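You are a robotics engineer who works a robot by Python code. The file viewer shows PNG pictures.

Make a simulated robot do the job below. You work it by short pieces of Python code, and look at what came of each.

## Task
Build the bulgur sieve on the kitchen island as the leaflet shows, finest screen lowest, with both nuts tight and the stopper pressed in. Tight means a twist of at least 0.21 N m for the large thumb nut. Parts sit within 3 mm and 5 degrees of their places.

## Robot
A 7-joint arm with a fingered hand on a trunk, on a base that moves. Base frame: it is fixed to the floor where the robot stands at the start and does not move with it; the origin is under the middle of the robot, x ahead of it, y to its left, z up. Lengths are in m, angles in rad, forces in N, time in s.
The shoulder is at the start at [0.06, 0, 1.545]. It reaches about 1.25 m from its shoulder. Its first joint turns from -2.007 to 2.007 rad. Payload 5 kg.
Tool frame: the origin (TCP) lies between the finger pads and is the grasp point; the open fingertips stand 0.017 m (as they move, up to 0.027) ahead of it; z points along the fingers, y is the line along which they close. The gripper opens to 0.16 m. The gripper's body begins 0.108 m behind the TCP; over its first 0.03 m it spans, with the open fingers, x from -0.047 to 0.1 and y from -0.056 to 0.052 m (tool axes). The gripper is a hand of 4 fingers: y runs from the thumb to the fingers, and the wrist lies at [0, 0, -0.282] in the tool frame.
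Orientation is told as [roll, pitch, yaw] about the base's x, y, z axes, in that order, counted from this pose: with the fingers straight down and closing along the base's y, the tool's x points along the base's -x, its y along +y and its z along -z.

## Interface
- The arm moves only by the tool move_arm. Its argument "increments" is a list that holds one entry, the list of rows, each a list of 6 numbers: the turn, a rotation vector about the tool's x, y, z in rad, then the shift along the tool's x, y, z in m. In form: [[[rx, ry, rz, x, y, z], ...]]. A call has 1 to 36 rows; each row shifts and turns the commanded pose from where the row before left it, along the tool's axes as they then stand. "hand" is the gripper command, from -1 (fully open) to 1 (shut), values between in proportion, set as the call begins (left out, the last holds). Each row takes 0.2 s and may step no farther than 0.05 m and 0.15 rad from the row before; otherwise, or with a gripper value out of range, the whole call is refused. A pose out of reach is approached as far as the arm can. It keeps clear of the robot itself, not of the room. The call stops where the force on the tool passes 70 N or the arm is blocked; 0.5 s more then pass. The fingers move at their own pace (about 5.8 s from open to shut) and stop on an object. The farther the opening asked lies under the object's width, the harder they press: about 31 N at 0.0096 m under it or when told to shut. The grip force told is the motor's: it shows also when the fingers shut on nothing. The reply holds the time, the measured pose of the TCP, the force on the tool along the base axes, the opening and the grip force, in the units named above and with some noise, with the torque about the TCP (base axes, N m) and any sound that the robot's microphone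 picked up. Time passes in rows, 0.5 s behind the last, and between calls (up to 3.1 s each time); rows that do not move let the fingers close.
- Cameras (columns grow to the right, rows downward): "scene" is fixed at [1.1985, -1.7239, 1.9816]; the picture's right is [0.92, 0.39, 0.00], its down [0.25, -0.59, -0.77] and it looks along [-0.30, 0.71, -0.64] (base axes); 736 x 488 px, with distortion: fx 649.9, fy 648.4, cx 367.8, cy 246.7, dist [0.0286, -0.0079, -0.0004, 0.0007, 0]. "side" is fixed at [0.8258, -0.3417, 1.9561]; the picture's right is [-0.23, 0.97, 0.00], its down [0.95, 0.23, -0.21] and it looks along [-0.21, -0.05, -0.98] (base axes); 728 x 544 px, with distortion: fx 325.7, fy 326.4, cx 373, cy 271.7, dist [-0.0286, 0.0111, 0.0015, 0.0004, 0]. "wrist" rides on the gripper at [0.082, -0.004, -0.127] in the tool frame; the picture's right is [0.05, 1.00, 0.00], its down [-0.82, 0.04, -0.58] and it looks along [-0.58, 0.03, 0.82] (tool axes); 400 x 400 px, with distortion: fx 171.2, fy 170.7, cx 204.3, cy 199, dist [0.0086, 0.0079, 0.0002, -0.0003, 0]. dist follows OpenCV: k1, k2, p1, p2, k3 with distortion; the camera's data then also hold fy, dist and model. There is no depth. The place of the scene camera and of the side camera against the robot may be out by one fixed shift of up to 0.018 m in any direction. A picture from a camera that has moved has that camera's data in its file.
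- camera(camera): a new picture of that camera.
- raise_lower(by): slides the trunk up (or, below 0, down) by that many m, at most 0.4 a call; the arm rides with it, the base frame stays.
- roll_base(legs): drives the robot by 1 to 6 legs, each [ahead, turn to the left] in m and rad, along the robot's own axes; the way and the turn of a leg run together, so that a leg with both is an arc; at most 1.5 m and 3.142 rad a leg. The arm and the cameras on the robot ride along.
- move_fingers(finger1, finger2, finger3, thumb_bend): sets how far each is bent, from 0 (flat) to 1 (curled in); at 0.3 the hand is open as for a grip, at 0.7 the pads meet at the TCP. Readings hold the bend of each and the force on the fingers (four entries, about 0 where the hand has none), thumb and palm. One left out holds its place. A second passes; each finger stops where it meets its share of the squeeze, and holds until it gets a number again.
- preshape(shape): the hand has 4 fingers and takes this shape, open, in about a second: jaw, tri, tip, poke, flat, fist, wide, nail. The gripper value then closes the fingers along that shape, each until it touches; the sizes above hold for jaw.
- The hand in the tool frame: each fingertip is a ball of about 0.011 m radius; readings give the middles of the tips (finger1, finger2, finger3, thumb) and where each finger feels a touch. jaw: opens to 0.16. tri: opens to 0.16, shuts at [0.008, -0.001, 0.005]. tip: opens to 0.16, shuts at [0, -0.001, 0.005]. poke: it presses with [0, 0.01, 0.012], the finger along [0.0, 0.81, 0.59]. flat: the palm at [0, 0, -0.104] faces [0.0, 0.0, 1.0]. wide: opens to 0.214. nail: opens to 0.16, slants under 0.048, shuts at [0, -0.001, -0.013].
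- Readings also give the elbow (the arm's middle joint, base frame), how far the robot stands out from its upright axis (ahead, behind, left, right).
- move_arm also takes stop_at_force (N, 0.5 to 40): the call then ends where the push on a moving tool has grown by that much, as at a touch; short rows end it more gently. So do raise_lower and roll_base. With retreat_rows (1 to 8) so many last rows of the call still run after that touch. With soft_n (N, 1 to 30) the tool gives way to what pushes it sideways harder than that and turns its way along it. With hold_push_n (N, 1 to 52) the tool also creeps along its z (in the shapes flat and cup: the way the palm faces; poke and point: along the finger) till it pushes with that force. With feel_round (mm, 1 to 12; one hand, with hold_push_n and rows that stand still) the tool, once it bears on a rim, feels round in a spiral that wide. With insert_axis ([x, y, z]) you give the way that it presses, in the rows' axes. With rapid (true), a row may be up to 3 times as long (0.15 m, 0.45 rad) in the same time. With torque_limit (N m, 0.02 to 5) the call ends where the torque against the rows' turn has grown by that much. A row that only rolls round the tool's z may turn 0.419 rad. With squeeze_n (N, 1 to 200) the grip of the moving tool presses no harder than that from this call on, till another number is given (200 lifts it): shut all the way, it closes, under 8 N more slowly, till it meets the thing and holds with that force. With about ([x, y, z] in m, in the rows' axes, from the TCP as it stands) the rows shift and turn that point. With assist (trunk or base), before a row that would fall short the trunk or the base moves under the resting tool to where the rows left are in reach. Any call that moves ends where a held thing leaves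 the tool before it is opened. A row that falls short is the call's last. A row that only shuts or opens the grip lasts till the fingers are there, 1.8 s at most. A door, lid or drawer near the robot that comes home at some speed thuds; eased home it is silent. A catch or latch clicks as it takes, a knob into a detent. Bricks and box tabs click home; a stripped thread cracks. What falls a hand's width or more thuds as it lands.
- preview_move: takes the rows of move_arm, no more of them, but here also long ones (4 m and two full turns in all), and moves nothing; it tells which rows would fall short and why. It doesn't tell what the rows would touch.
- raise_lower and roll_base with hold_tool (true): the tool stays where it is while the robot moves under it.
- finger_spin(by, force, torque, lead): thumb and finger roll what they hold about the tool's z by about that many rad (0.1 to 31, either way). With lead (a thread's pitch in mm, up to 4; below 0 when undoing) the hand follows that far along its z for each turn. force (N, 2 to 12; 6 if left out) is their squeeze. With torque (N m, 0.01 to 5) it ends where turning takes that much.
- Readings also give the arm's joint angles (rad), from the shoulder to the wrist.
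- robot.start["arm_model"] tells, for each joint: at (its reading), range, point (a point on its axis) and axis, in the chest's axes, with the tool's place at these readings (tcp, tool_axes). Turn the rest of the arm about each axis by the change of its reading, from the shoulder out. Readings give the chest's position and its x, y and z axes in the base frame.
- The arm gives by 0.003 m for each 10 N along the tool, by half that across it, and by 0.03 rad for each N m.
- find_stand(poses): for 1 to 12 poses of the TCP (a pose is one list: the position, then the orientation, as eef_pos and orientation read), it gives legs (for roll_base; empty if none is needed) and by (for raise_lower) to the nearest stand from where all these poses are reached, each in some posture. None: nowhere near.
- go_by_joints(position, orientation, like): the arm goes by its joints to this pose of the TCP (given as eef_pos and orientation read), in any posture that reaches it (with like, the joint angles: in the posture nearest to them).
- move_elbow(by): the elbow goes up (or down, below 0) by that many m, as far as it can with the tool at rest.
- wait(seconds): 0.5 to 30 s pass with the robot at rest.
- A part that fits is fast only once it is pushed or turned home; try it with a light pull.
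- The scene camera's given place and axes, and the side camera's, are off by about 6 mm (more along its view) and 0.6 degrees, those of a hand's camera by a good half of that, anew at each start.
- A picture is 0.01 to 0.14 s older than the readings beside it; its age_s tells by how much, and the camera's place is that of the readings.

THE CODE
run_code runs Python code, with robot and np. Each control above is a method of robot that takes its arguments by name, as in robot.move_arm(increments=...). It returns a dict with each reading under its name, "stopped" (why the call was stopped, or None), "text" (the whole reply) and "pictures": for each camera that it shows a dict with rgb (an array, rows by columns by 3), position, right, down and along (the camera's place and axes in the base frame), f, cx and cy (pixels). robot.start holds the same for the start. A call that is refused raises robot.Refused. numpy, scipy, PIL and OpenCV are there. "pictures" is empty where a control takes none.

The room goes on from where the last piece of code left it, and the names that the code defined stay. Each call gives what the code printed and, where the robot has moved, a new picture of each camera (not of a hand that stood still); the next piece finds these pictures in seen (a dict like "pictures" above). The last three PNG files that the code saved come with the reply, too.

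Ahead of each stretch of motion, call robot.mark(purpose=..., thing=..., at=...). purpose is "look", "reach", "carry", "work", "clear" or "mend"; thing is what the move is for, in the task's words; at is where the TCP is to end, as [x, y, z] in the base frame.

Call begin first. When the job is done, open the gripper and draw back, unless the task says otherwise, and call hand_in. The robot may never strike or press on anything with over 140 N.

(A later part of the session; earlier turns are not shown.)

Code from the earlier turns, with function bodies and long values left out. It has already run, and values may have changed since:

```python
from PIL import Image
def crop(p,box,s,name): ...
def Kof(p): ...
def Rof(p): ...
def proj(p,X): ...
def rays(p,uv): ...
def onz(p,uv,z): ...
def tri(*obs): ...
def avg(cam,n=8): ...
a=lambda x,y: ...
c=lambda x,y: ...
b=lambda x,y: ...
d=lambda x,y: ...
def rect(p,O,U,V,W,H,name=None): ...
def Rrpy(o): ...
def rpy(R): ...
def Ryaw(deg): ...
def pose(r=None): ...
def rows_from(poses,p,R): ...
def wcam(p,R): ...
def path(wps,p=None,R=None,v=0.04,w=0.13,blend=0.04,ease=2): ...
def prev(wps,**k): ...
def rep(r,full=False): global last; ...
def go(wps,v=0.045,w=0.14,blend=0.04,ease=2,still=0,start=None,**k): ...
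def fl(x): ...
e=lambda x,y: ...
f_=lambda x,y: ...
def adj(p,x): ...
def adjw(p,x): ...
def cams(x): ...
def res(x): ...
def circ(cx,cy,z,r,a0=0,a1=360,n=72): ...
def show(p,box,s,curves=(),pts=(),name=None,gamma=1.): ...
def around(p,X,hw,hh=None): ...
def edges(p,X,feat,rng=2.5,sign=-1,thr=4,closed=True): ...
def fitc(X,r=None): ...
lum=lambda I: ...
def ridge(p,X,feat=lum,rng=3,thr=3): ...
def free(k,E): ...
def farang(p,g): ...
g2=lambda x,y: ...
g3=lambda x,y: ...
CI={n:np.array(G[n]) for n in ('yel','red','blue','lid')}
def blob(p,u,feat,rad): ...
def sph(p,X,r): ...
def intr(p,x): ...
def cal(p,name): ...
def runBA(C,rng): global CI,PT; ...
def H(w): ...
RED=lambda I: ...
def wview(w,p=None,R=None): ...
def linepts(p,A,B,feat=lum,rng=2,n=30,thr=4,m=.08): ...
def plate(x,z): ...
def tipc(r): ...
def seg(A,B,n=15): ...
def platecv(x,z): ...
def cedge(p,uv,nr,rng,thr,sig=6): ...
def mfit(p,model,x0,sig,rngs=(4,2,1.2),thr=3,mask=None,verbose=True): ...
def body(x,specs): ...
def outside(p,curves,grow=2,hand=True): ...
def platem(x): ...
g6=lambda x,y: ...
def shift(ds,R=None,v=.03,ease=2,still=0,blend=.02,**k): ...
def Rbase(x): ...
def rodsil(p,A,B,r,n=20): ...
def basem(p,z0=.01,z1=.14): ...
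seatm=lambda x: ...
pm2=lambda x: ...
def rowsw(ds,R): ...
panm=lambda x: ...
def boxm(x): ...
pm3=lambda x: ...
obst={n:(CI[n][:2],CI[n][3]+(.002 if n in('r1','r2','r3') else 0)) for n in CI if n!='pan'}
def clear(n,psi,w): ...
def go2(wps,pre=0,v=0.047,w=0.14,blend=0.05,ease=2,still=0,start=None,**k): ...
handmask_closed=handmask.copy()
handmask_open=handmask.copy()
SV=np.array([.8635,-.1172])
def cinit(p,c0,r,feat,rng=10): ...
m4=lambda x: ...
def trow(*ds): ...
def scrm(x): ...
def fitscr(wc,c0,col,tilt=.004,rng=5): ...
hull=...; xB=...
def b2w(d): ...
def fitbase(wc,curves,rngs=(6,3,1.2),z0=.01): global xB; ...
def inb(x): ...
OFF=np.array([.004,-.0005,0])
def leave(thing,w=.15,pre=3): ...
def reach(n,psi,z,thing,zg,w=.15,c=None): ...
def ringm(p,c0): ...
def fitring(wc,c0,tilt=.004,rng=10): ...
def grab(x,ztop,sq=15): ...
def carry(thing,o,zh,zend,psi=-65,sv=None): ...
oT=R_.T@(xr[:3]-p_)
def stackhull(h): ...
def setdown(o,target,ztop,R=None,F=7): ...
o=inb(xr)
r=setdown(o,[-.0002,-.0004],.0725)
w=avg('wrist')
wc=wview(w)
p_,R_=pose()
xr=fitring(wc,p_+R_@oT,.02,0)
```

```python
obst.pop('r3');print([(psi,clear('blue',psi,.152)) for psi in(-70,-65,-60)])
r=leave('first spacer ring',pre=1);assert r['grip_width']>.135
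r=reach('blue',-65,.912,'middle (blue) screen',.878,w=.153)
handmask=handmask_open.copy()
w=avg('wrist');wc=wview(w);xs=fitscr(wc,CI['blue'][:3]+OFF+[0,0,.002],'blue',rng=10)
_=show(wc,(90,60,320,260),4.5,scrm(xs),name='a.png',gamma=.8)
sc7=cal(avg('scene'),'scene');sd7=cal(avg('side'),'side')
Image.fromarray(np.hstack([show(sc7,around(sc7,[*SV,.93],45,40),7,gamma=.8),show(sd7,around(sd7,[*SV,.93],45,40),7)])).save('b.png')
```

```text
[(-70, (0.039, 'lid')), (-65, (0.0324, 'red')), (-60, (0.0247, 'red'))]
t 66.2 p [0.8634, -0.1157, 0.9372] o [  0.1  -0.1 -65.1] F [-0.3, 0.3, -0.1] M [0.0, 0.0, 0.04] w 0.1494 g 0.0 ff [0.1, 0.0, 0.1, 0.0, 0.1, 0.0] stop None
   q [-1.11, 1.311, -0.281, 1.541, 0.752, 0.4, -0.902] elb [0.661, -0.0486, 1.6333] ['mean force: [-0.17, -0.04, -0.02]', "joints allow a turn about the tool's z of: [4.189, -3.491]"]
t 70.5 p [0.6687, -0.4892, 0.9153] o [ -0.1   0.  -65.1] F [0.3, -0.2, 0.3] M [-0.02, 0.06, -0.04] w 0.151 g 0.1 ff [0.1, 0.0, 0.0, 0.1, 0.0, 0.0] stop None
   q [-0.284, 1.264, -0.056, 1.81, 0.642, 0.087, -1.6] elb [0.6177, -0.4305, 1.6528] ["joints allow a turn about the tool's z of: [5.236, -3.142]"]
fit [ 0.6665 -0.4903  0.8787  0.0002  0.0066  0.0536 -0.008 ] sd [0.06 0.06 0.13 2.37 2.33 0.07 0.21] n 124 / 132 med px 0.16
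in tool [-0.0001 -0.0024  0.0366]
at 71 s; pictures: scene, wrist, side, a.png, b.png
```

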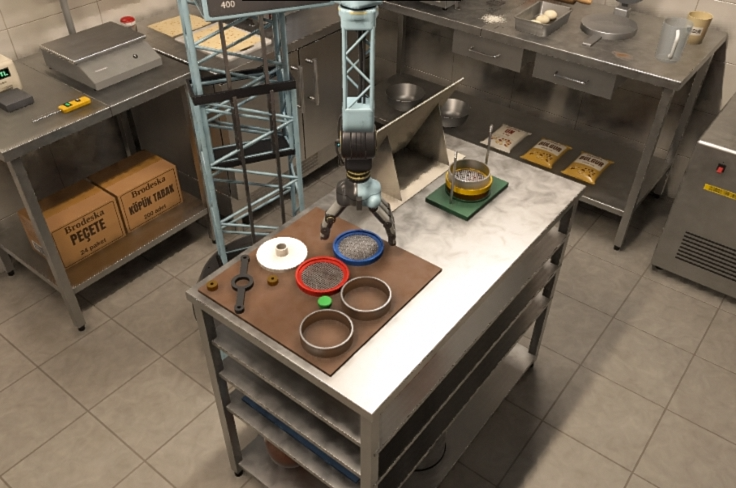

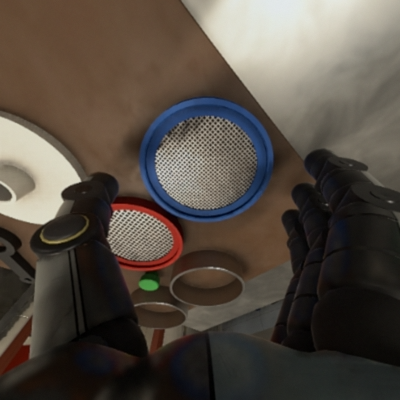

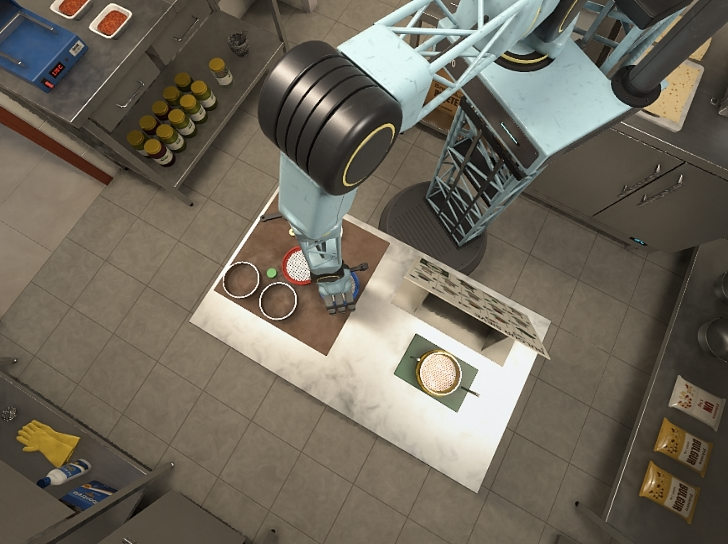

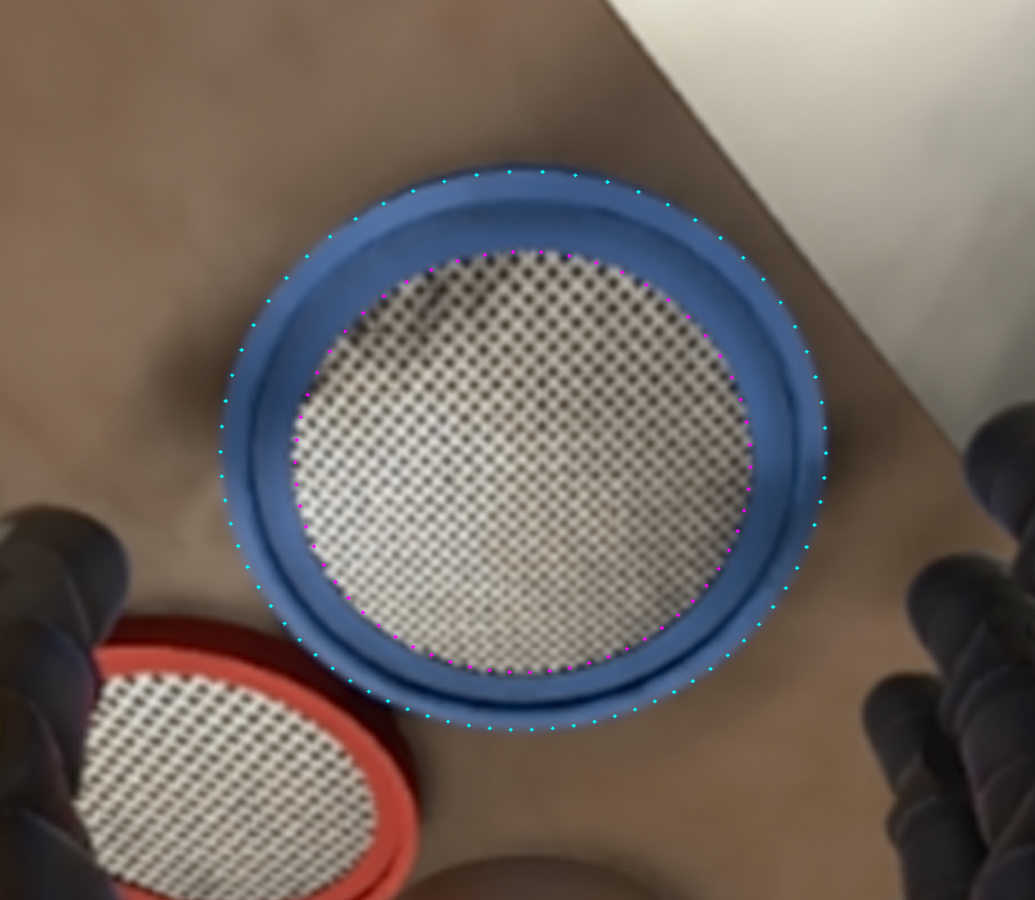

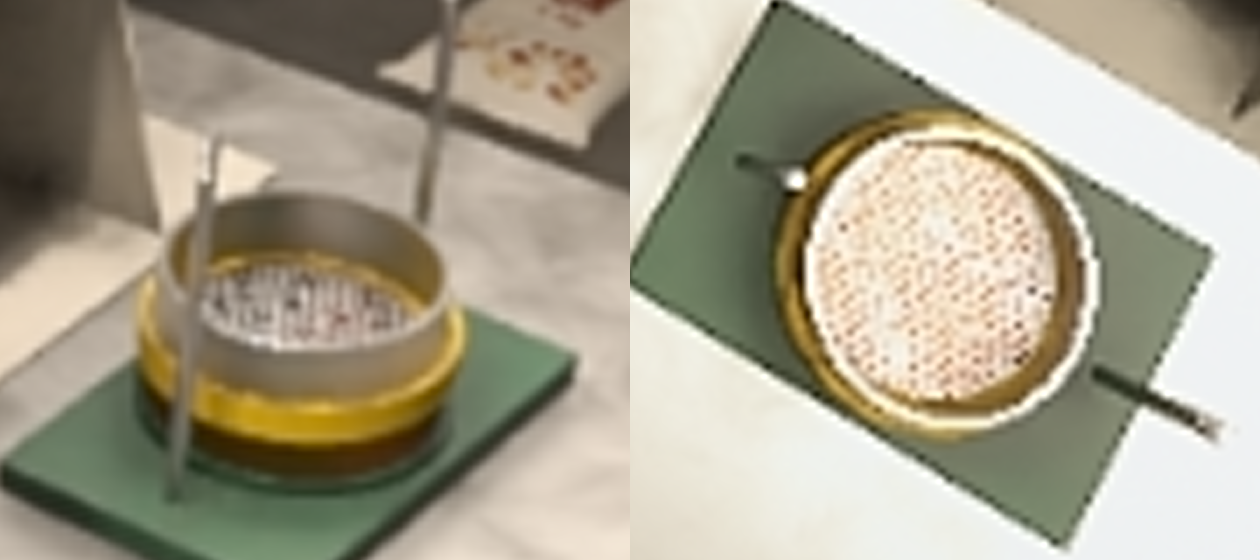

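```python
def grabscr(x,col,ztop=.0003):
    global handmask
    p_,R_=pose();o=R_.T@(x[:3]-p_);dz=o[2]-ztop
    r=rep(robot.move_arm(increments=[trow([o[0]*.6,(o[1]+.001)*.6,dz*.3],[0,0,dz*.4],[0,0,dz*.2],[0,0,dz*.1])]))
    r=rep(robot.move_arm(increments=[[[0.]*6]*2],hand=1,squeeze_n=15))
    if r['finger forces'][4]<3: r=rep(robot.wait(seconds=.5))
    print(tipc(r));handmask=handmask_closed.copy()
    wc=wview(avg('wrist'));x=fitscr(wc,x,col,.02);p_,R_=pose();return r,R_.T@(x[:3]-p_)
r,oT=grabscr(xs,'blue')
assert abs(oT[0])<.006 and -.003<oT[2]<.002 and r['finger forces'][4]>3
r=carry('middle (blue) screen',oT,.974,.955,sv=SV+[-.002,0])
w=avg('wrist');wc=wview(w);p_,R_=pose();xs=fitscr(wc,p_+R_@oT,'blue',.02)
fitbase(wc,hull(xs,.068,.016)+stackhull(.046));o=inb(xs)
_=show(wc,(40,0,400,300),3.3,scrm(xs)+[np.vstack(basem(wc)(xB)),circ(xB[0],xB[1],xB[2]+.046,.068)],name='a.png',gamma=.7)
```

```text
t 71.6 p [0.6668, -0.4923, 0.8779] o [ -0.1   0.  -65. ] F [-0.5, -1.0, -0.5] M [-0.02, -0.06, 0.0] w 0.151 g 0.1 ff [0.1, 0.0, 0.1, 0.0, 0.0, 0.1] stop None
   q [-0.265, 1.335, -0.042, 1.752, 0.627, 0.066, -1.595] elb [0.6193, -0.4398, 1.6174] ["joints allow a turn about the tool's z of: [5.236, -3.142]"]
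t 74.2 p [0.6667, -0.4923, 0.8783] o [ -0.1  -0.1 -65. ] F [-0.7, -1.9, 3.5] M [0.06, -0.04, -0.03] w 0.1244 g 15.2 ff [6.4, 4.1, 5.5, 0.0, 14.6, 0.0] stop None
   q [-0.265, 1.335, -0.04, 1.754, 0.625, 0.065, -1.597] elb [0.6182, -0.4435, 1.6167] ['mean force: [0.15, -0.08, 0.65]', 'touch: [[0.0279, 0.0634, 0.0087], [-0.0012, 0.0677, 0.0084], [-0.0266, 0.0654, 0.0097], [0.0011, -0.0671, 0.0029]]', "joints allow a turn about the tool's z of: [5.236, -3.142]"]
[-0.0006 -0.0007  0.0768]
fit [ 0.6648 -0.4918  0.8787 -0.0009  0.0086  0.052  -0.0061] sd [0.06 0.05 0.16 2.64 2.31 0.06 0.16] n 97 / 132 med px 0.11
in tool [ 0.0013 -0.0015 -0.0004]
t 78.2 p [0.8665, -0.1158, 1.0661] o [ -0.1   0.  -65. ] F [0.1, 0.0, -1.5] M [-0.03, 0.0, 0.03] w 0.1244 g 15.2 ff [5.0, 4.6, 4.3, 0.1, 14.2, 0.1] stop None
   q [-1.168, 1.094, -0.36, 1.676, 0.7, 0.506, -0.866] elb [0.6264, -0.0344, 1.7365] ['touch: [[0.0276, 0.0625, 0.0061], [-0.0008, 0.0675, 0.007], [-0.0257, 0.0615, 0.0071], [0.0003, -0.0673, 0.0032]]', "joints allow a turn about the tool's z of: [4.189, -3.491]"]
t 79.6 p [0.8617, -0.1176, 0.9749] o [ -0.1   0.  -65. ] F [0.9, 0.5, -1.4] M [-0.02, 0.02, 0.01] w 0.1244 g 15.2 ff [5.0, 4.5, 4.3, 0.0, 14.2, 0.0] stop None
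   q [-1.121, 1.246, -0.298, 1.588, 0.74, 0.426, -0.901] elb [0.6521, -0.0465, 1.6621] ['touch: [[0.0272, 0.0616, 0.0064], [-0.0017, 0.0676, 0.0068], [-0.0257, 0.0624, 0.007], [0.0012, -0.0672, 0.003]]', "joints allow a turn about the tool's z of: [4.189, -3.491]"]
fit [ 0.8597 -0.1172  0.9743 -0.0029  0.0063  0.0537 -0.0081] sd [0.07 0.06 0.17 2.77 2.48 0.06 0.17] n 93 / 132 med px 0.19
in tool [ 0.0012 -0.0016  0.0006]
fit [ 0.8619 -0.1165  0.8712  1.2747 -0.0013  0.0014  0.115   0.075   0.0924  0.0039] sd [0.16 0.17 0.74 0.66 0.89 1.6  0.15 0.18 0.16 0.03] n 131 / 272 med px 0.1
in base [-0.0015  0.002   0.1031] tilt [-0.0017  0.0049]
at 80 s; pictures: scene, wrist, side, a.png
```

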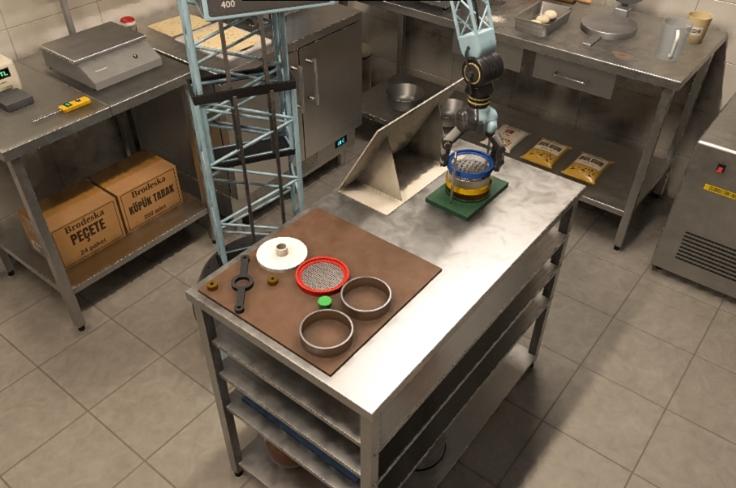

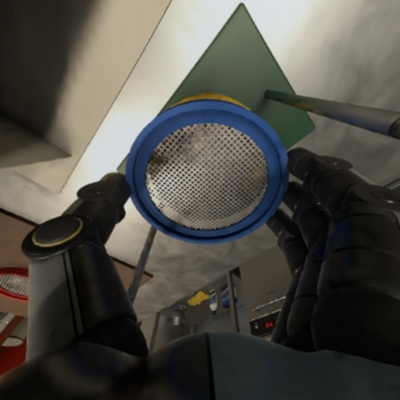

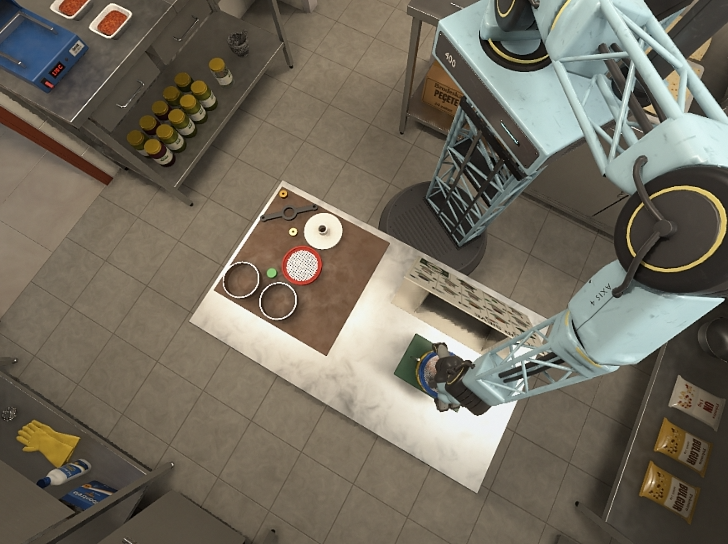

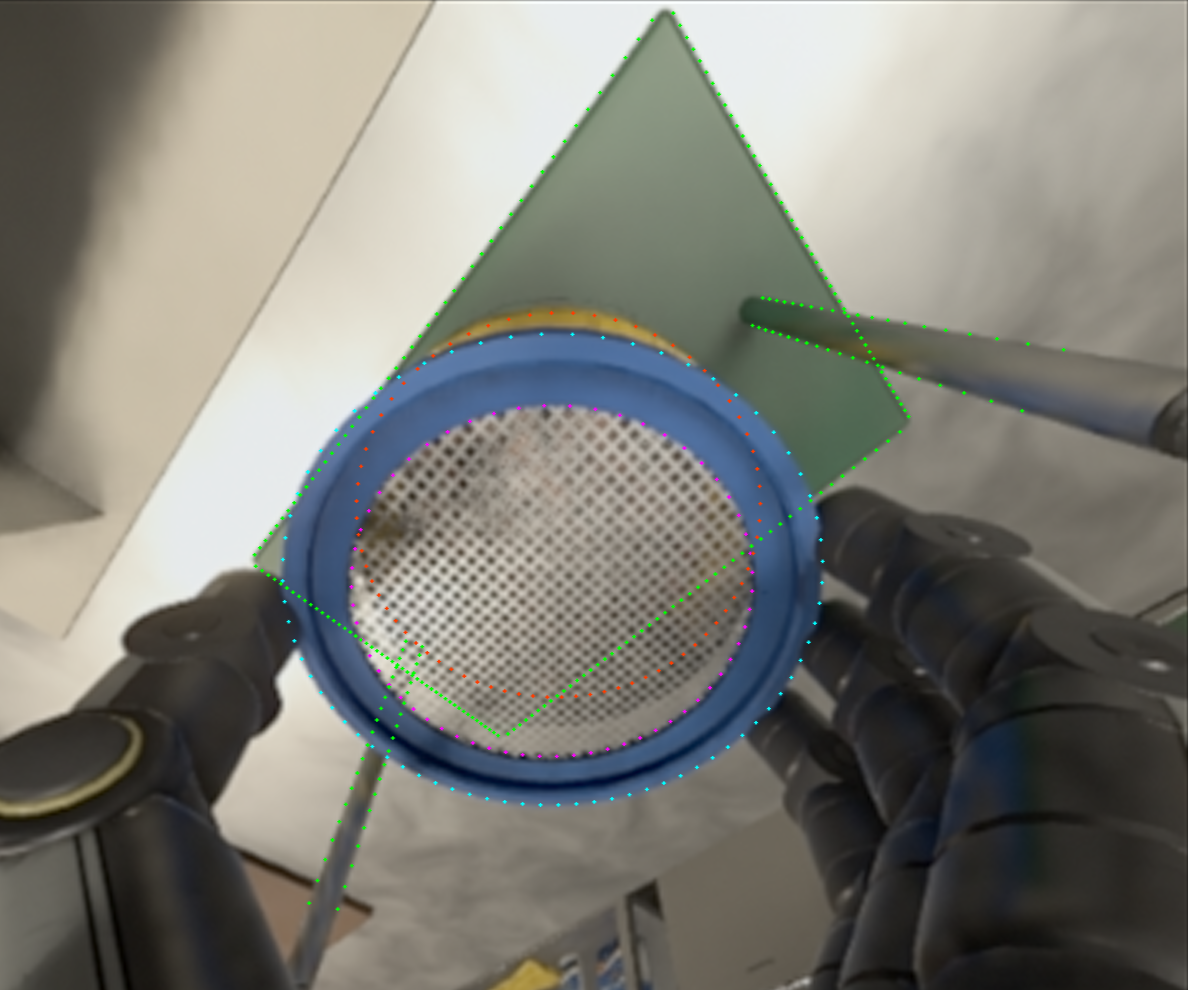

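```python
def near(o,target,zto,g=.6):
    R=pose()[1];dz=o[2]-zto
    return rep(robot.move_arm(increments=[rowsw([b2w([g*(target[0]-o[0]),g*(target[1]-o[1]),-dz*.55]),[0,0,-dz*.45]],R)]))
def final(o,target,ztop,g=.5,F=7):
    R=pose()[1];n=int(np.ceil((o[2]-ztop+.005)/.0017));e_=np.array(target)-o[:2]
    if np.linalg.norm(e_)<.0008: e_*=0
    return rep(robot.move_arm(increments=[rowsw([b2w([*(g*e_),-.001])]+[[0,0,-.0017]]*n+[[0,0,0]]*2,R)],stop_at_force=F))
def lookscr(col,h):
    global wc,xs
    wc=wview(avg('wrist'));p_,R_=pose();xs=fitscr(wc,p_+R_@oT,col,.02);fitbase(wc,hull(xs,.068,.016)+stackhull(h));return inb(xs)
tg=[-.0004,.0004]
near(o,tg,.0925);o=lookscr('blue',.046)
assert np.linalg.norm(o[:2]-tg)<.003
final(o,tg,.0835);o=lookscr('blue',.046)
```

```text
t 80.5 p [0.8608, -0.1174, 0.9661] o [ -0.1   0.  -65. ] F [0.1, 0.0, -0.6] M [0.03, 0.02, 0.02] w 0.1244 g 15.2 ff [4.9, 4.6, 4.4, 0.0, 14.1, 0.0] stop None
   q [-1.114, 1.262, -0.29, 1.58, 0.74, 0.415, -0.901] elb [0.6555, -0.0482, 1.6561] ['touch: [[0.0273, 0.062, 0.0067], [-0.0015, 0.0682, 0.0068], [-0.0256, 0.0621, 0.0073], [0.0008, -0.0675, 0.0027]]', "joints allow a turn about the tool's z of: [4.189, -3.491]"]
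fit [ 0.8588 -0.117   0.9656 -0.0017  0.0056  0.0538 -0.008 ] sd [0.06 0.06 0.17 2.73 2.4  0.06 0.16] n 97 / 132 med px 0.18
in tool [ 0.0012 -0.0016  0.0005]
fit [ 0.8622 -0.1167  0.8726  1.2742 -0.0016  0.002   0.115   0.075   0.0923  0.0039] sd [0.15 0.17 0.71 0.67 0.85 1.66 0.15 0.17 0.16 0.03] n 126 / 272 med px 0.1
in base [-0.0015  0.0033  0.0929] tilt [-0.      0.0036]
Traceback (most recent call last):
  File "code37", line 14, in <module>
    assert np.linalg.norm(o[:2]-tg)<.003
           ^^^^^^^^^^^^^^^^^^^^^^^^^^^^^
AssertionError
at 81 s; pictures: scene, wrist, side
```

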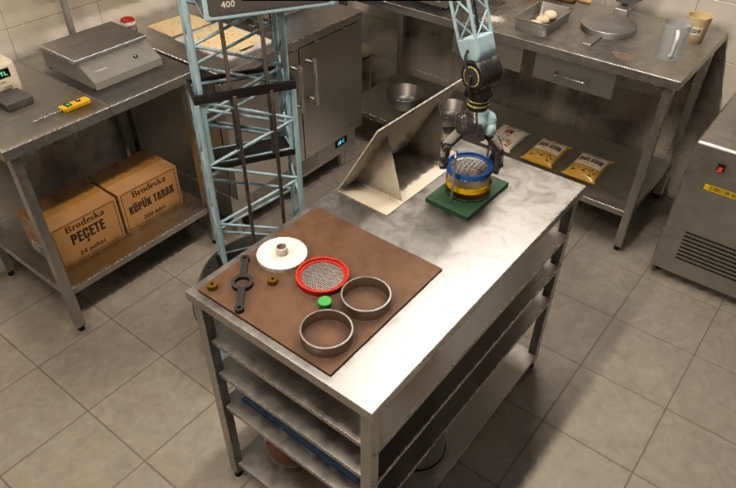

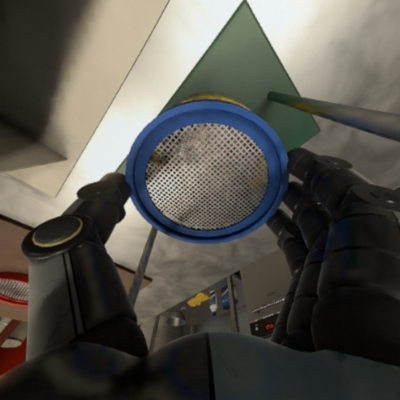

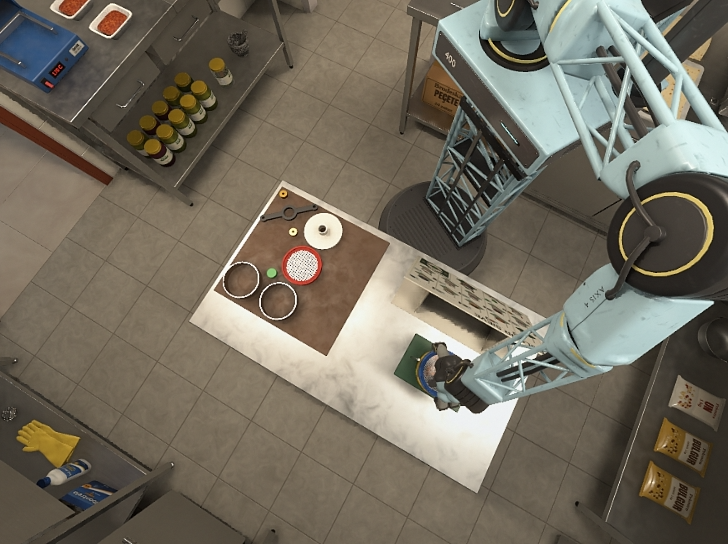

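```python
final(o,tg,.0835,g=.75);o=lookscr('blue',.046)
sc7=cal(avg('scene'),'scene');_=show(sc7,around(sc7,[*SV,.93],45,40),8,gamma=.8,name='b.png')
```

```text
t 83.2 p [0.865, -0.1159, 0.9539] o [ -0.1   0.  -65. ] F [0.0, 0.0, 2.1] M [0.0, 0.03, 0.0] w 0.1241 g 15.2 ff [5.0, 4.4, 4.3, 0.0, 14.4, 0.1] stop stopped in row 11: the force on the tool changed by as much as was asked; the commanded pose now lies on the row's line, as far along as the tool got
   q [-1.112, 1.285, -0.286, 1.555, 0.735, 0.415, -0.89] elb [0.6559, -0.0465, 1.646] ['touch: [[0.0277, 0.0623, 0.0057], [-0.0015, 0.0661, 0.0064], [-0.0258, 0.0619, 0.0078], [0.0015, -0.068, 0.0023]]', "joints allow a turn about the tool's z of: [4.189, -3.491]", "stopped in row 11: the force on the tool changed by as much as was asked; the commanded pose now lies on the row's line, as far along as the tool got"]
fit [ 0.8628 -0.1156  0.9536 -0.003   0.0071  0.0538 -0.0078] sd [0.06 0.05 0.16 2.58 2.39 0.06 0.16] n 97 / 132 med px 0.15
in tool [ 0.0012 -0.0019  0.0003]
fit [ 0.8632 -0.1168  0.8712  1.274  -0.0009  0.001   0.115   0.075   0.0923  0.0039] sd [0.14 0.16 0.68 0.64 0.82 1.71 0.15 0.17 0.16 0.03] n 127 / 272 med px 0.09
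in base [0.0009 0.0008 0.0824] tilt [-0.0021  0.0061]
at 83 s; pictures: scene, wrist, side, b.png
```

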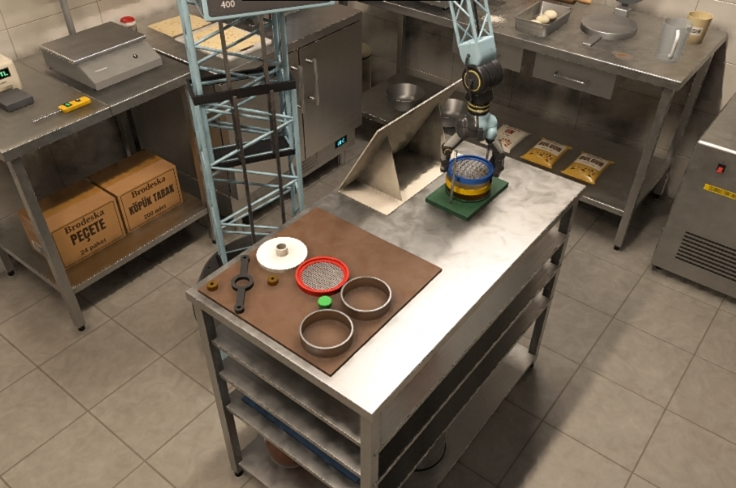

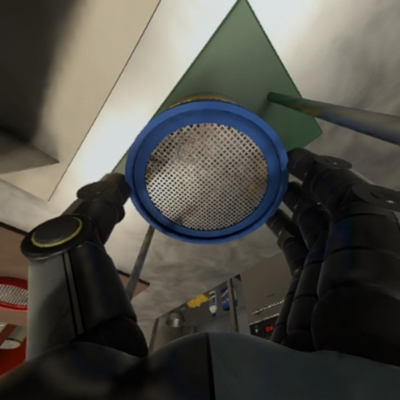

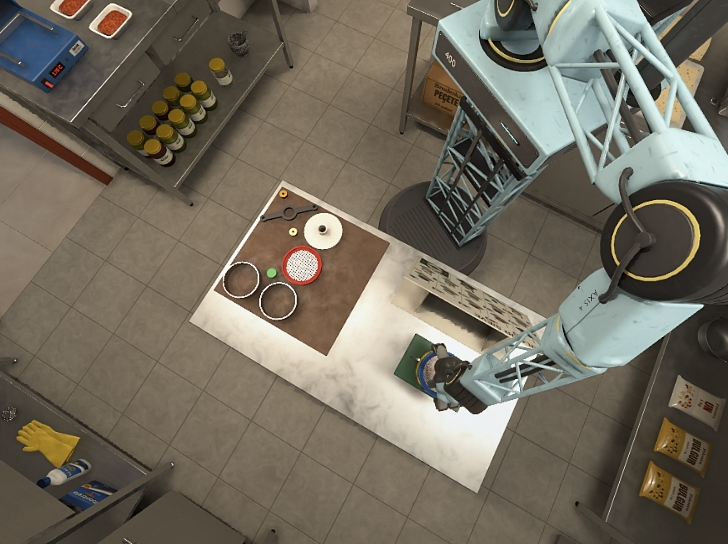

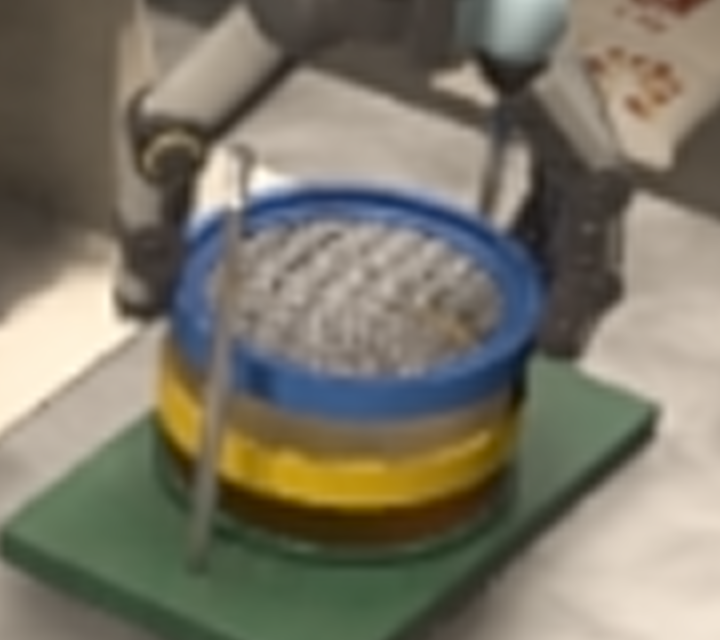

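```python
obst.pop('blue')
for n in('r1','r2','red'): print(n,[(psi,clear(n,psi,.146 if n!='red' else .151)) for psi in range(-85,-30,5)])
assert clear('r1',-70,.146)[0]>.012
r=leave('middle (blue) screen',pre=1);assert r['grip_width']>.14
r=reach('r1',-70,.925,'second spacer ring',.888,w=.15)
handmask=handmask_open.copy()
w=avg('wrist');wc=wview(w);xr=fitring(wc,CI['r1'][:3]+OFF+[0,0,.002]);wr1=wc
_=show(wc,(90,60,320,260),4.5,ringm(wc,xr)(xr),name='a.png',gamma=.8)
```

```text
r1 [(-85, (0.0392, 'r2')), (-80, (0.0315, 'r2')), (-75, (0.0238, 'r2')), (-70, (0.0164, 'r2')), (-65, (0.0093, 'r2')), (-60, (0.0026, 'r2')), (-55, (-0.0034, 'r2')), (-50, (-0.0085, 'r2')), (-45, (-0.0124, 'r2')), (-40, (-0.0149, 'r2')), (-35, (-0.0157, 'r2'))]
r2 [(-85, (-0.0108, 'red')), (-80, (-0.005, 'red')), (-75, (0.0014, 'stop')), (-70, (-0.0052, 'stop')), (-65, (-0.0105, 'stop')), (-60, (-0.013, 'stop')), (-55, (-0.0114, 'stop')), (-50, (-0.0067, 'stop')), (-45, (-0.0003, 'stop')), (-40, (0.004, 'r1')), (-35, (-0.0016, 'r1'))]
red [(-85, (-0.0223, 'r2')), (-80, (-0.0208, 'r2')), (-75, (-0.0175, 'r2')), (-70, (-0.0128, 'r2')), (-65, (-0.007, 'r2')), (-60, (-0.0003, 'r2')), (-55, (0.0069, 'r2')), (-50, (0.0144, 'r2')), (-45, (0.0198, 'nut2')), (-40, (0.0257, 'nut2')), (-35, (0.0323, 'nut2'))]
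t 84.8 p [0.8641, -0.1166, 0.9539] o [ -0.1   0.  -65. ] F [0.2, 0.2, -0.1] M [-0.03, -0.01, -0.01] w 0.1504 g 0.1 ff [0.1, 0.0, 0.0, 0.0, 0.0, 0.0] stop None
   q [-1.112, 1.285, -0.286, 1.555, 0.737, 0.415, -0.89] elb [0.6563, -0.051, 1.6435] ['mean force: [-0.1, -0.02, 0.77]', "joints allow a turn about the tool's z of: [4.189, -3.491]"]
t 90.1 p [0.7308, -0.812, 0.9244] o [ -0.2   0.1 -69.8] F [-0.5, -0.4, 0.3] M [0.03, 0.04, 0.03] w 0.1503 g 0.1 ff [0.0, 0.0, 0.0, 0.0, 0.0, 0.1] stop None
   q [-0.11, 1.515, -0.36, 0.981, 0.552, 0.73, -1.484] elb [0.5687, -0.52, 1.5256] ["joints allow a turn about the tool's z of: [4.712, -2.094]"]
fit [ 0.7267 -0.8111  0.8925  0.0012  0.0064  0.002  -0.0321] sd [0.05 0.04 0.11 2.12 1.94 0.03 0.21] n 162 / 174 med px 0.1
in tool [ 0.0023 -0.0034  0.0319]
at 90 s; pictures: scene, wrist, side, a.png
```

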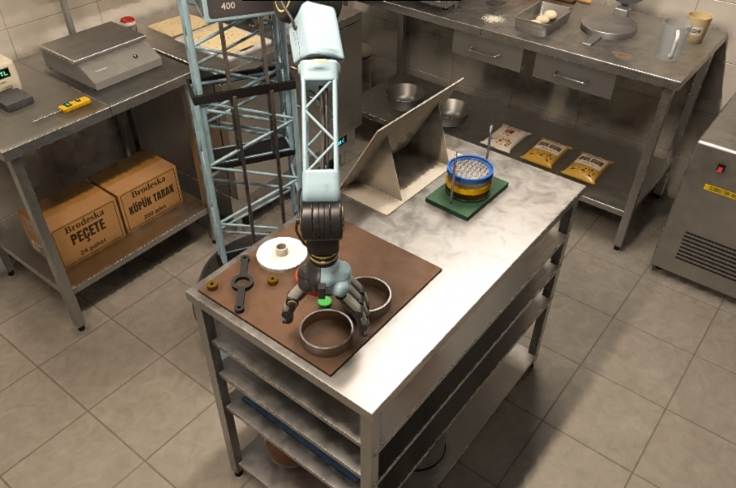

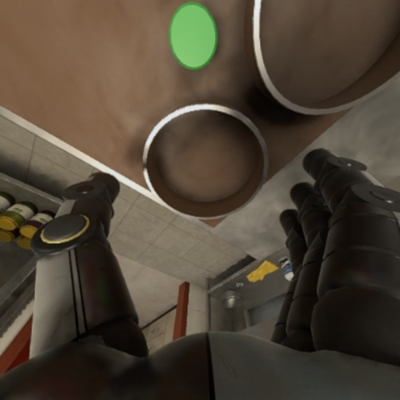

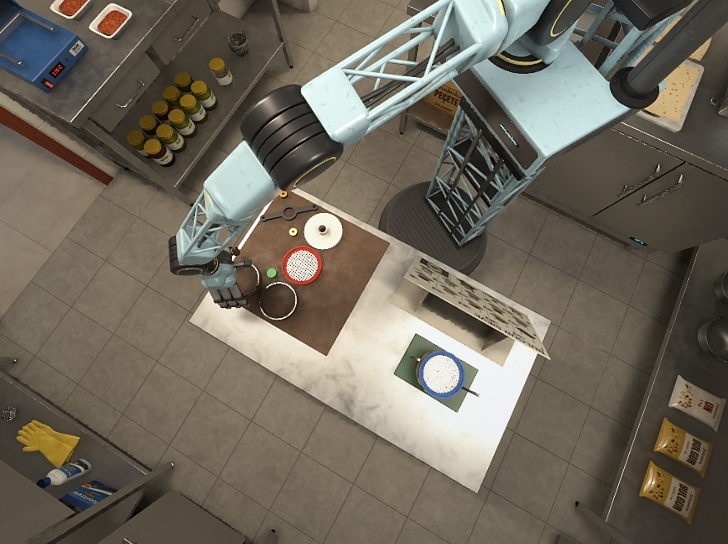

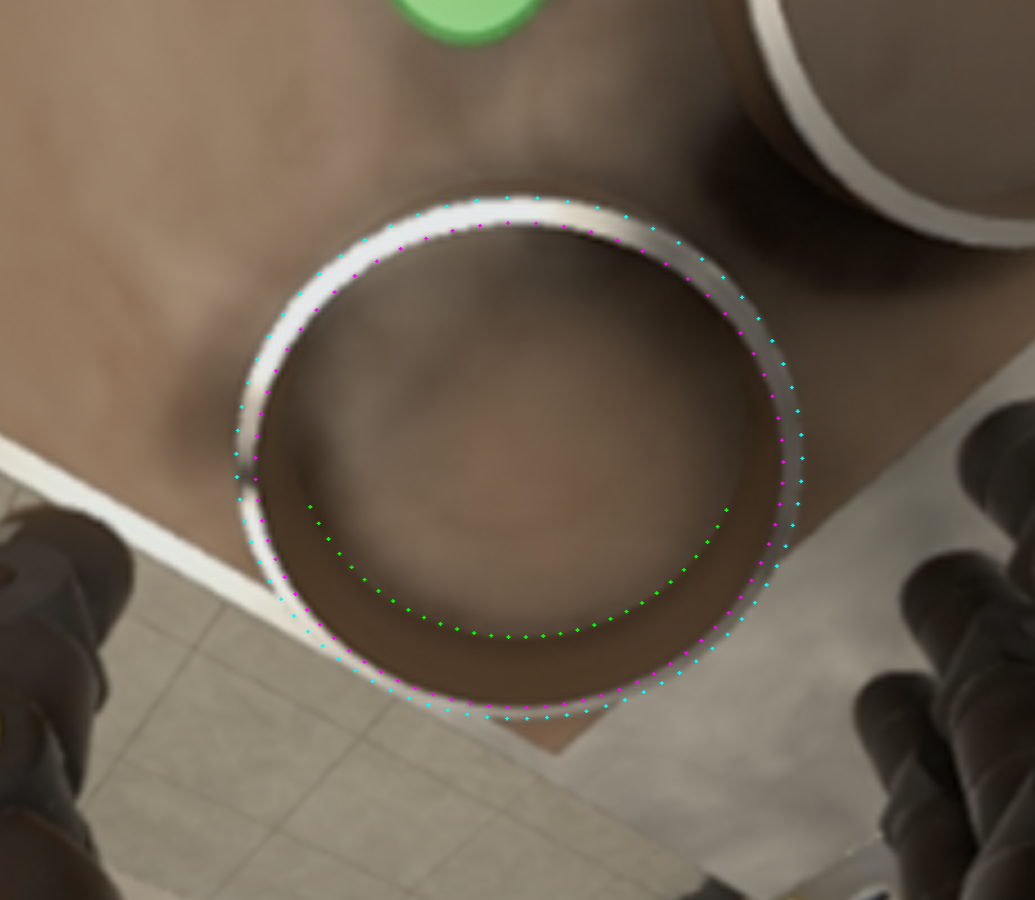

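```python
def grabring(x,ztop=-.005):
    global handmask
    p_,R_=pose();o=R_.T@(x[:3]-p_);dz=o[2]-ztop
    r=rep(robot.move_arm(increments=[trow([o[0]*.8,(o[1]+.0015)*.8,dz*.4],[0,0,dz*.4],[0,0,dz*.2])+[[0.]*6]*8],hand=1,squeeze_n=15))
    if r['finger forces'][4]<3: r=rep(robot.wait(seconds=.5))
    handmask=handmask_closed.copy();wc=wview(avg('wrist'));x=fitring(wc,x,.02,5);p_,R_=pose();return r,R_.T@(x[:3]-p_)
def lookring(h):
    global wc,xr
    wc=wview(avg('wrist'));p_,R_=pose();xr=fitring(wc,p_+R_@oT,.02,0);fitbase(wc,hull(xr,.062,.032)+stackhull(h));return inb(xr)
r,oT=grabring(xr)
assert abs(oT[0])<.006 and -.009<oT[2]<-.001 and r['finger forces'][4]>3
r=carry('second spacer ring',oT,.991,.975,sv=SV+[-.0005,.0005])
o=lookring(.0825)
_=show(wc,(40,0,400,300),3.3,ringm(wc,xr)(xr)+[np.vstack(basem(wc)(xB)),circ(xB[0],xB[1],xB[2]+.0825,.068),circ(xB[0],xB[1],xB[2]+.0745,.0538)],name='a.png',gamma=.7)
```

```text
t 92.9 p [0.7272, -0.8104, 0.8877] o [ -0.2  -0.2 -69.8] F [0.0, 0.7, -0.4] M [0.01, -0.04, 0.04] w 0.1121 g 14.9 ff [6.1, 3.3, 5.6, 0.1, 14.9, 0.1] stop None
   q [-0.096, 1.581, -0.349, 0.92, 0.546, 0.717, -1.471] elb [0.5639, -0.5215, 1.4922] ['mean force: [0.05, -0.12, -0.04]', 'touch: [[0.0264, 0.0544, 0.006], [0.0005, 0.0618, 0.0073], [-0.0272, 0.0564, 0.0058], [-0.0017, -0.0609, 0.0032]]', "joints allow a turn about the tool's z of: [4.712, -2.094]"]
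fit [ 0.7265 -0.8116  0.893  -0.0022  0.0101  0.002  -0.0321] sd [0.05 0.06 0.15 2.44 1.86 0.03 0.17] n 118 / 174 med px 0.11
in tool [-0.0009 -0.001  -0.0053]
t 97.9 p [0.8652, -0.1146, 1.0729] o [  0.3   0.2 -65. ] F [0.3, -0.9, -2.3] M [0.0, -0.01, 0.0] w 0.1108 g 14.6 ff [5.9, 3.7, 5.6, 0.0, 15.3, 0.0] stop None
   q [-1.161, 1.073, -0.351, 1.688, 0.688, 0.503, -0.862] elb [0.6212, -0.0409, 1.742] ['touch: [[0.0259, 0.055, 0.0066], [-0.0007, 0.0625, 0.0075], [-0.0272, 0.0567, 0.0064], [-0.0021, -0.0619, 0.0027]]', "joints allow a turn about the tool's z of: [4.189, -3.491]"]
t 100.1 p [0.8636, -0.1151, 0.9917] o [ -0.2  -0.3 -65. ] F [0.1, 0.5, -1.9] M [0.02, 0.02, 0.01] w 0.1108 g 14.6 ff [5.8, 3.7, 5.6, 0.0, 15.4, 0.0] stop None
   q [-1.124, 1.208, -0.293, 1.611, 0.691, 0.431, -0.853] elb [0.6498, -0.0458, 1.6796] ['touch: [[0.0263, 0.0555, 0.007], [-0.0006, 0.0617, 0.0068], [-0.0265, 0.0558, 0.0058], [-0.002, -0.0616, 0.0028]]', "joints allow a turn about the tool's z of: [4.189, -3.491]"]
fit [ 0.8626 -0.1166  0.9966 -0.0096  0.0063  0.0018 -0.0315] sd [0.05 0.05 0.15 2.5  1.85 0.03 0.17] n 117 / 174 med px 0.18
in tool [-0.001  -0.0015 -0.0049]
fit [ 0.8624 -0.1183  0.8715  1.2751 -0.0036  0.0034  0.1151  0.0749  0.0923  0.0039] sd [0.16 0.16 0.79 0.62 0.92 1.63 0.16 0.18 0.16 0.03] n 136 / 272 med px 0.08
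in base [0.0011 0.0006 0.1251] tilt [-0.006   0.0029]
at 100 s; pictures: scene, wrist, side, a.png
```

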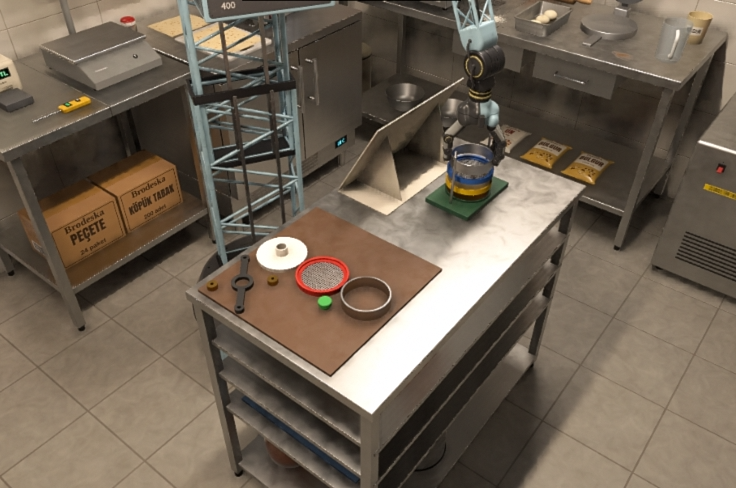

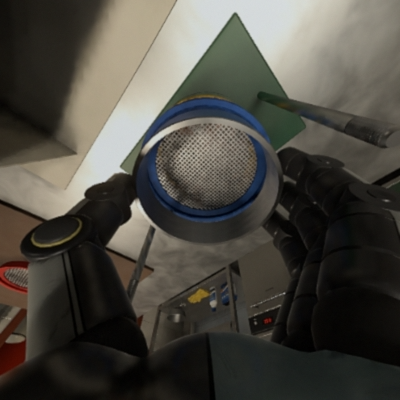

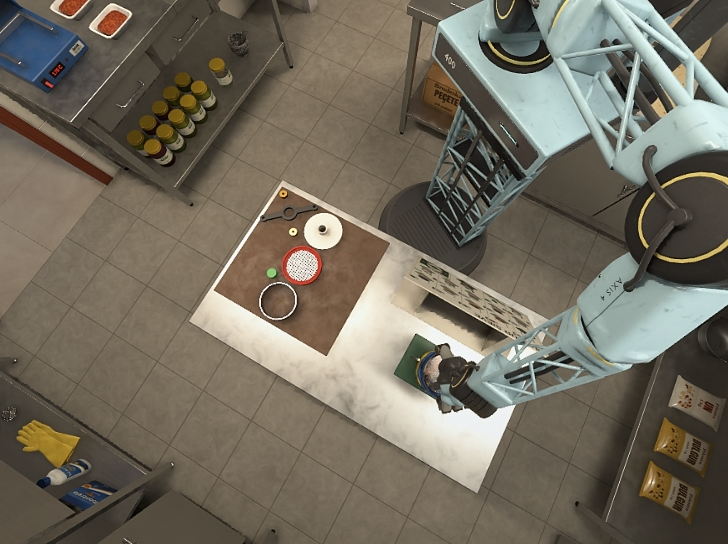

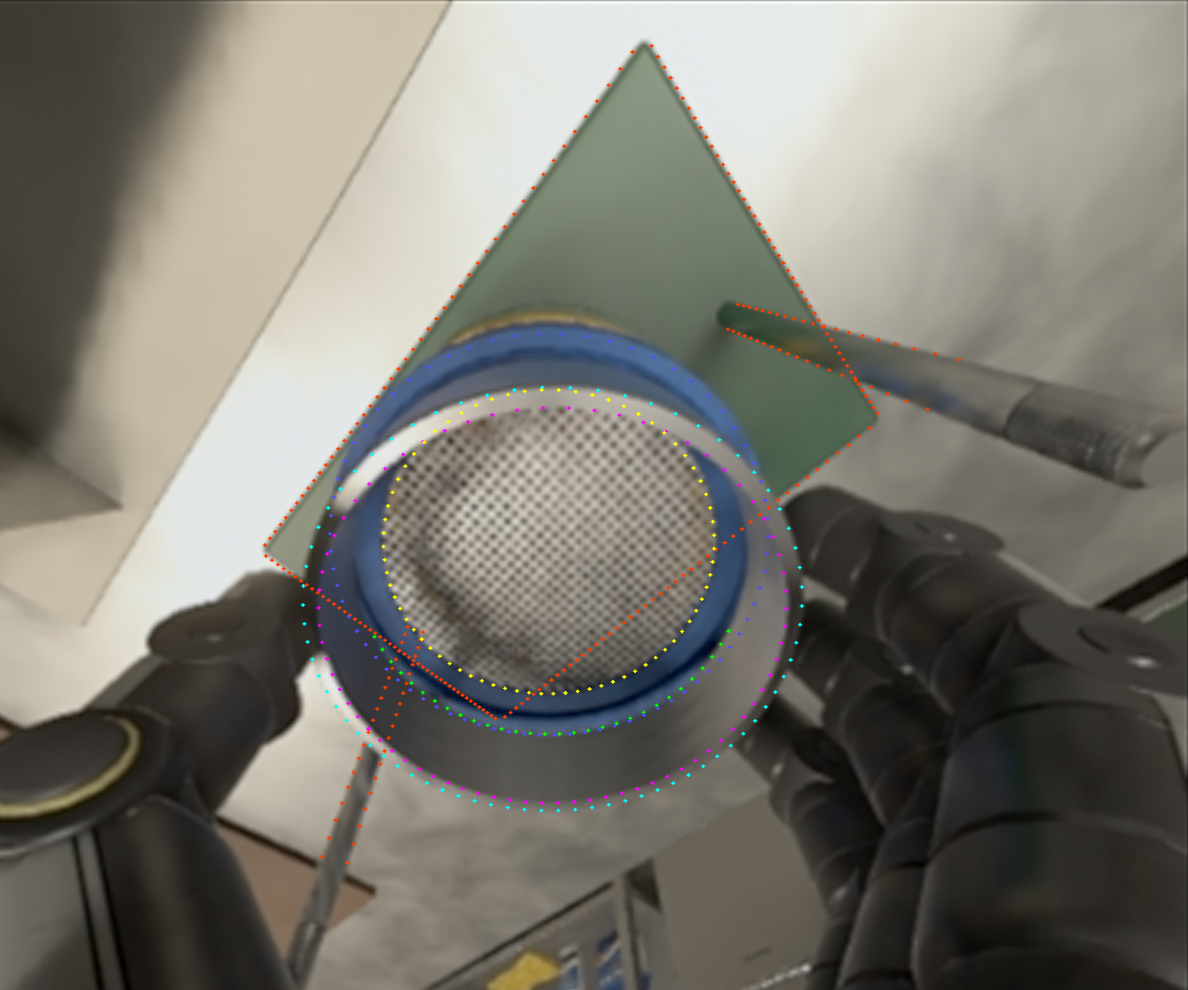

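```python
wrod=wc;xBrod=xB.copy()
r=setdown(o,[.0005,.0003],.1085);o=lookring(.0825)
_=show(wc,(100,70,310,260),4,[],name='a.png',gamma=.7)
```

```text
t 102.9 p [0.8633, -0.1177, 0.9738] o [ -0.1  -0.2 -65. ] F [0.9, 1.0, -1.1] M [0.03, -0.05, 0.0] w 0.1102 g 15.5 ff [6.2, 3.8, 5.9, 0.1, 15.0, 0.0] stop stopped in row 11: the force on the tool changed by as much as was asked; the commanded pose now lies on the row's line, as far along as the tool got
   q [-1.108, 1.236, -0.278, 1.592, 0.688, 0.414, -0.857] elb [0.6557, -0.0494, 1.6633] ['touch: [[0.0269, 0.0557, 0.0065], [-0.0001, 0.0625, 0.0069], [-0.0265, 0.0566, 0.0061], [-0.0023, -0.0625, 0.0012]]', "joints allow a turn about the tool's z of: [4.189, -3.491]", "stopped in row 11: the force on the tool changed by as much as was asked; the commanded pose now lies on the row's line, as far along as the tool got"]
fit [ 0.8621 -0.1193  0.9792  0.003   0.0055  0.0019 -0.0318] sd [0.05 0.06 0.15 2.46 2.   0.03 0.19] n 105 / 174 med px 0.1
in tool [-0.001  -0.0018 -0.0054]
fit [ 0.863  -0.1176  0.8711  1.2751 -0.0016  0.0037  0.115   0.075   0.0923  0.0039] sd [0.15 0.17 0.73 0.61 0.86 1.61 0.15 0.18 0.16 0.03] n 134 / 272 med px 0.1
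in base [-0.0022  0.0006  0.1081] tilt [0.0046 0.0017]
at 103 s; pictures: scene, wrist, side, a.png
```

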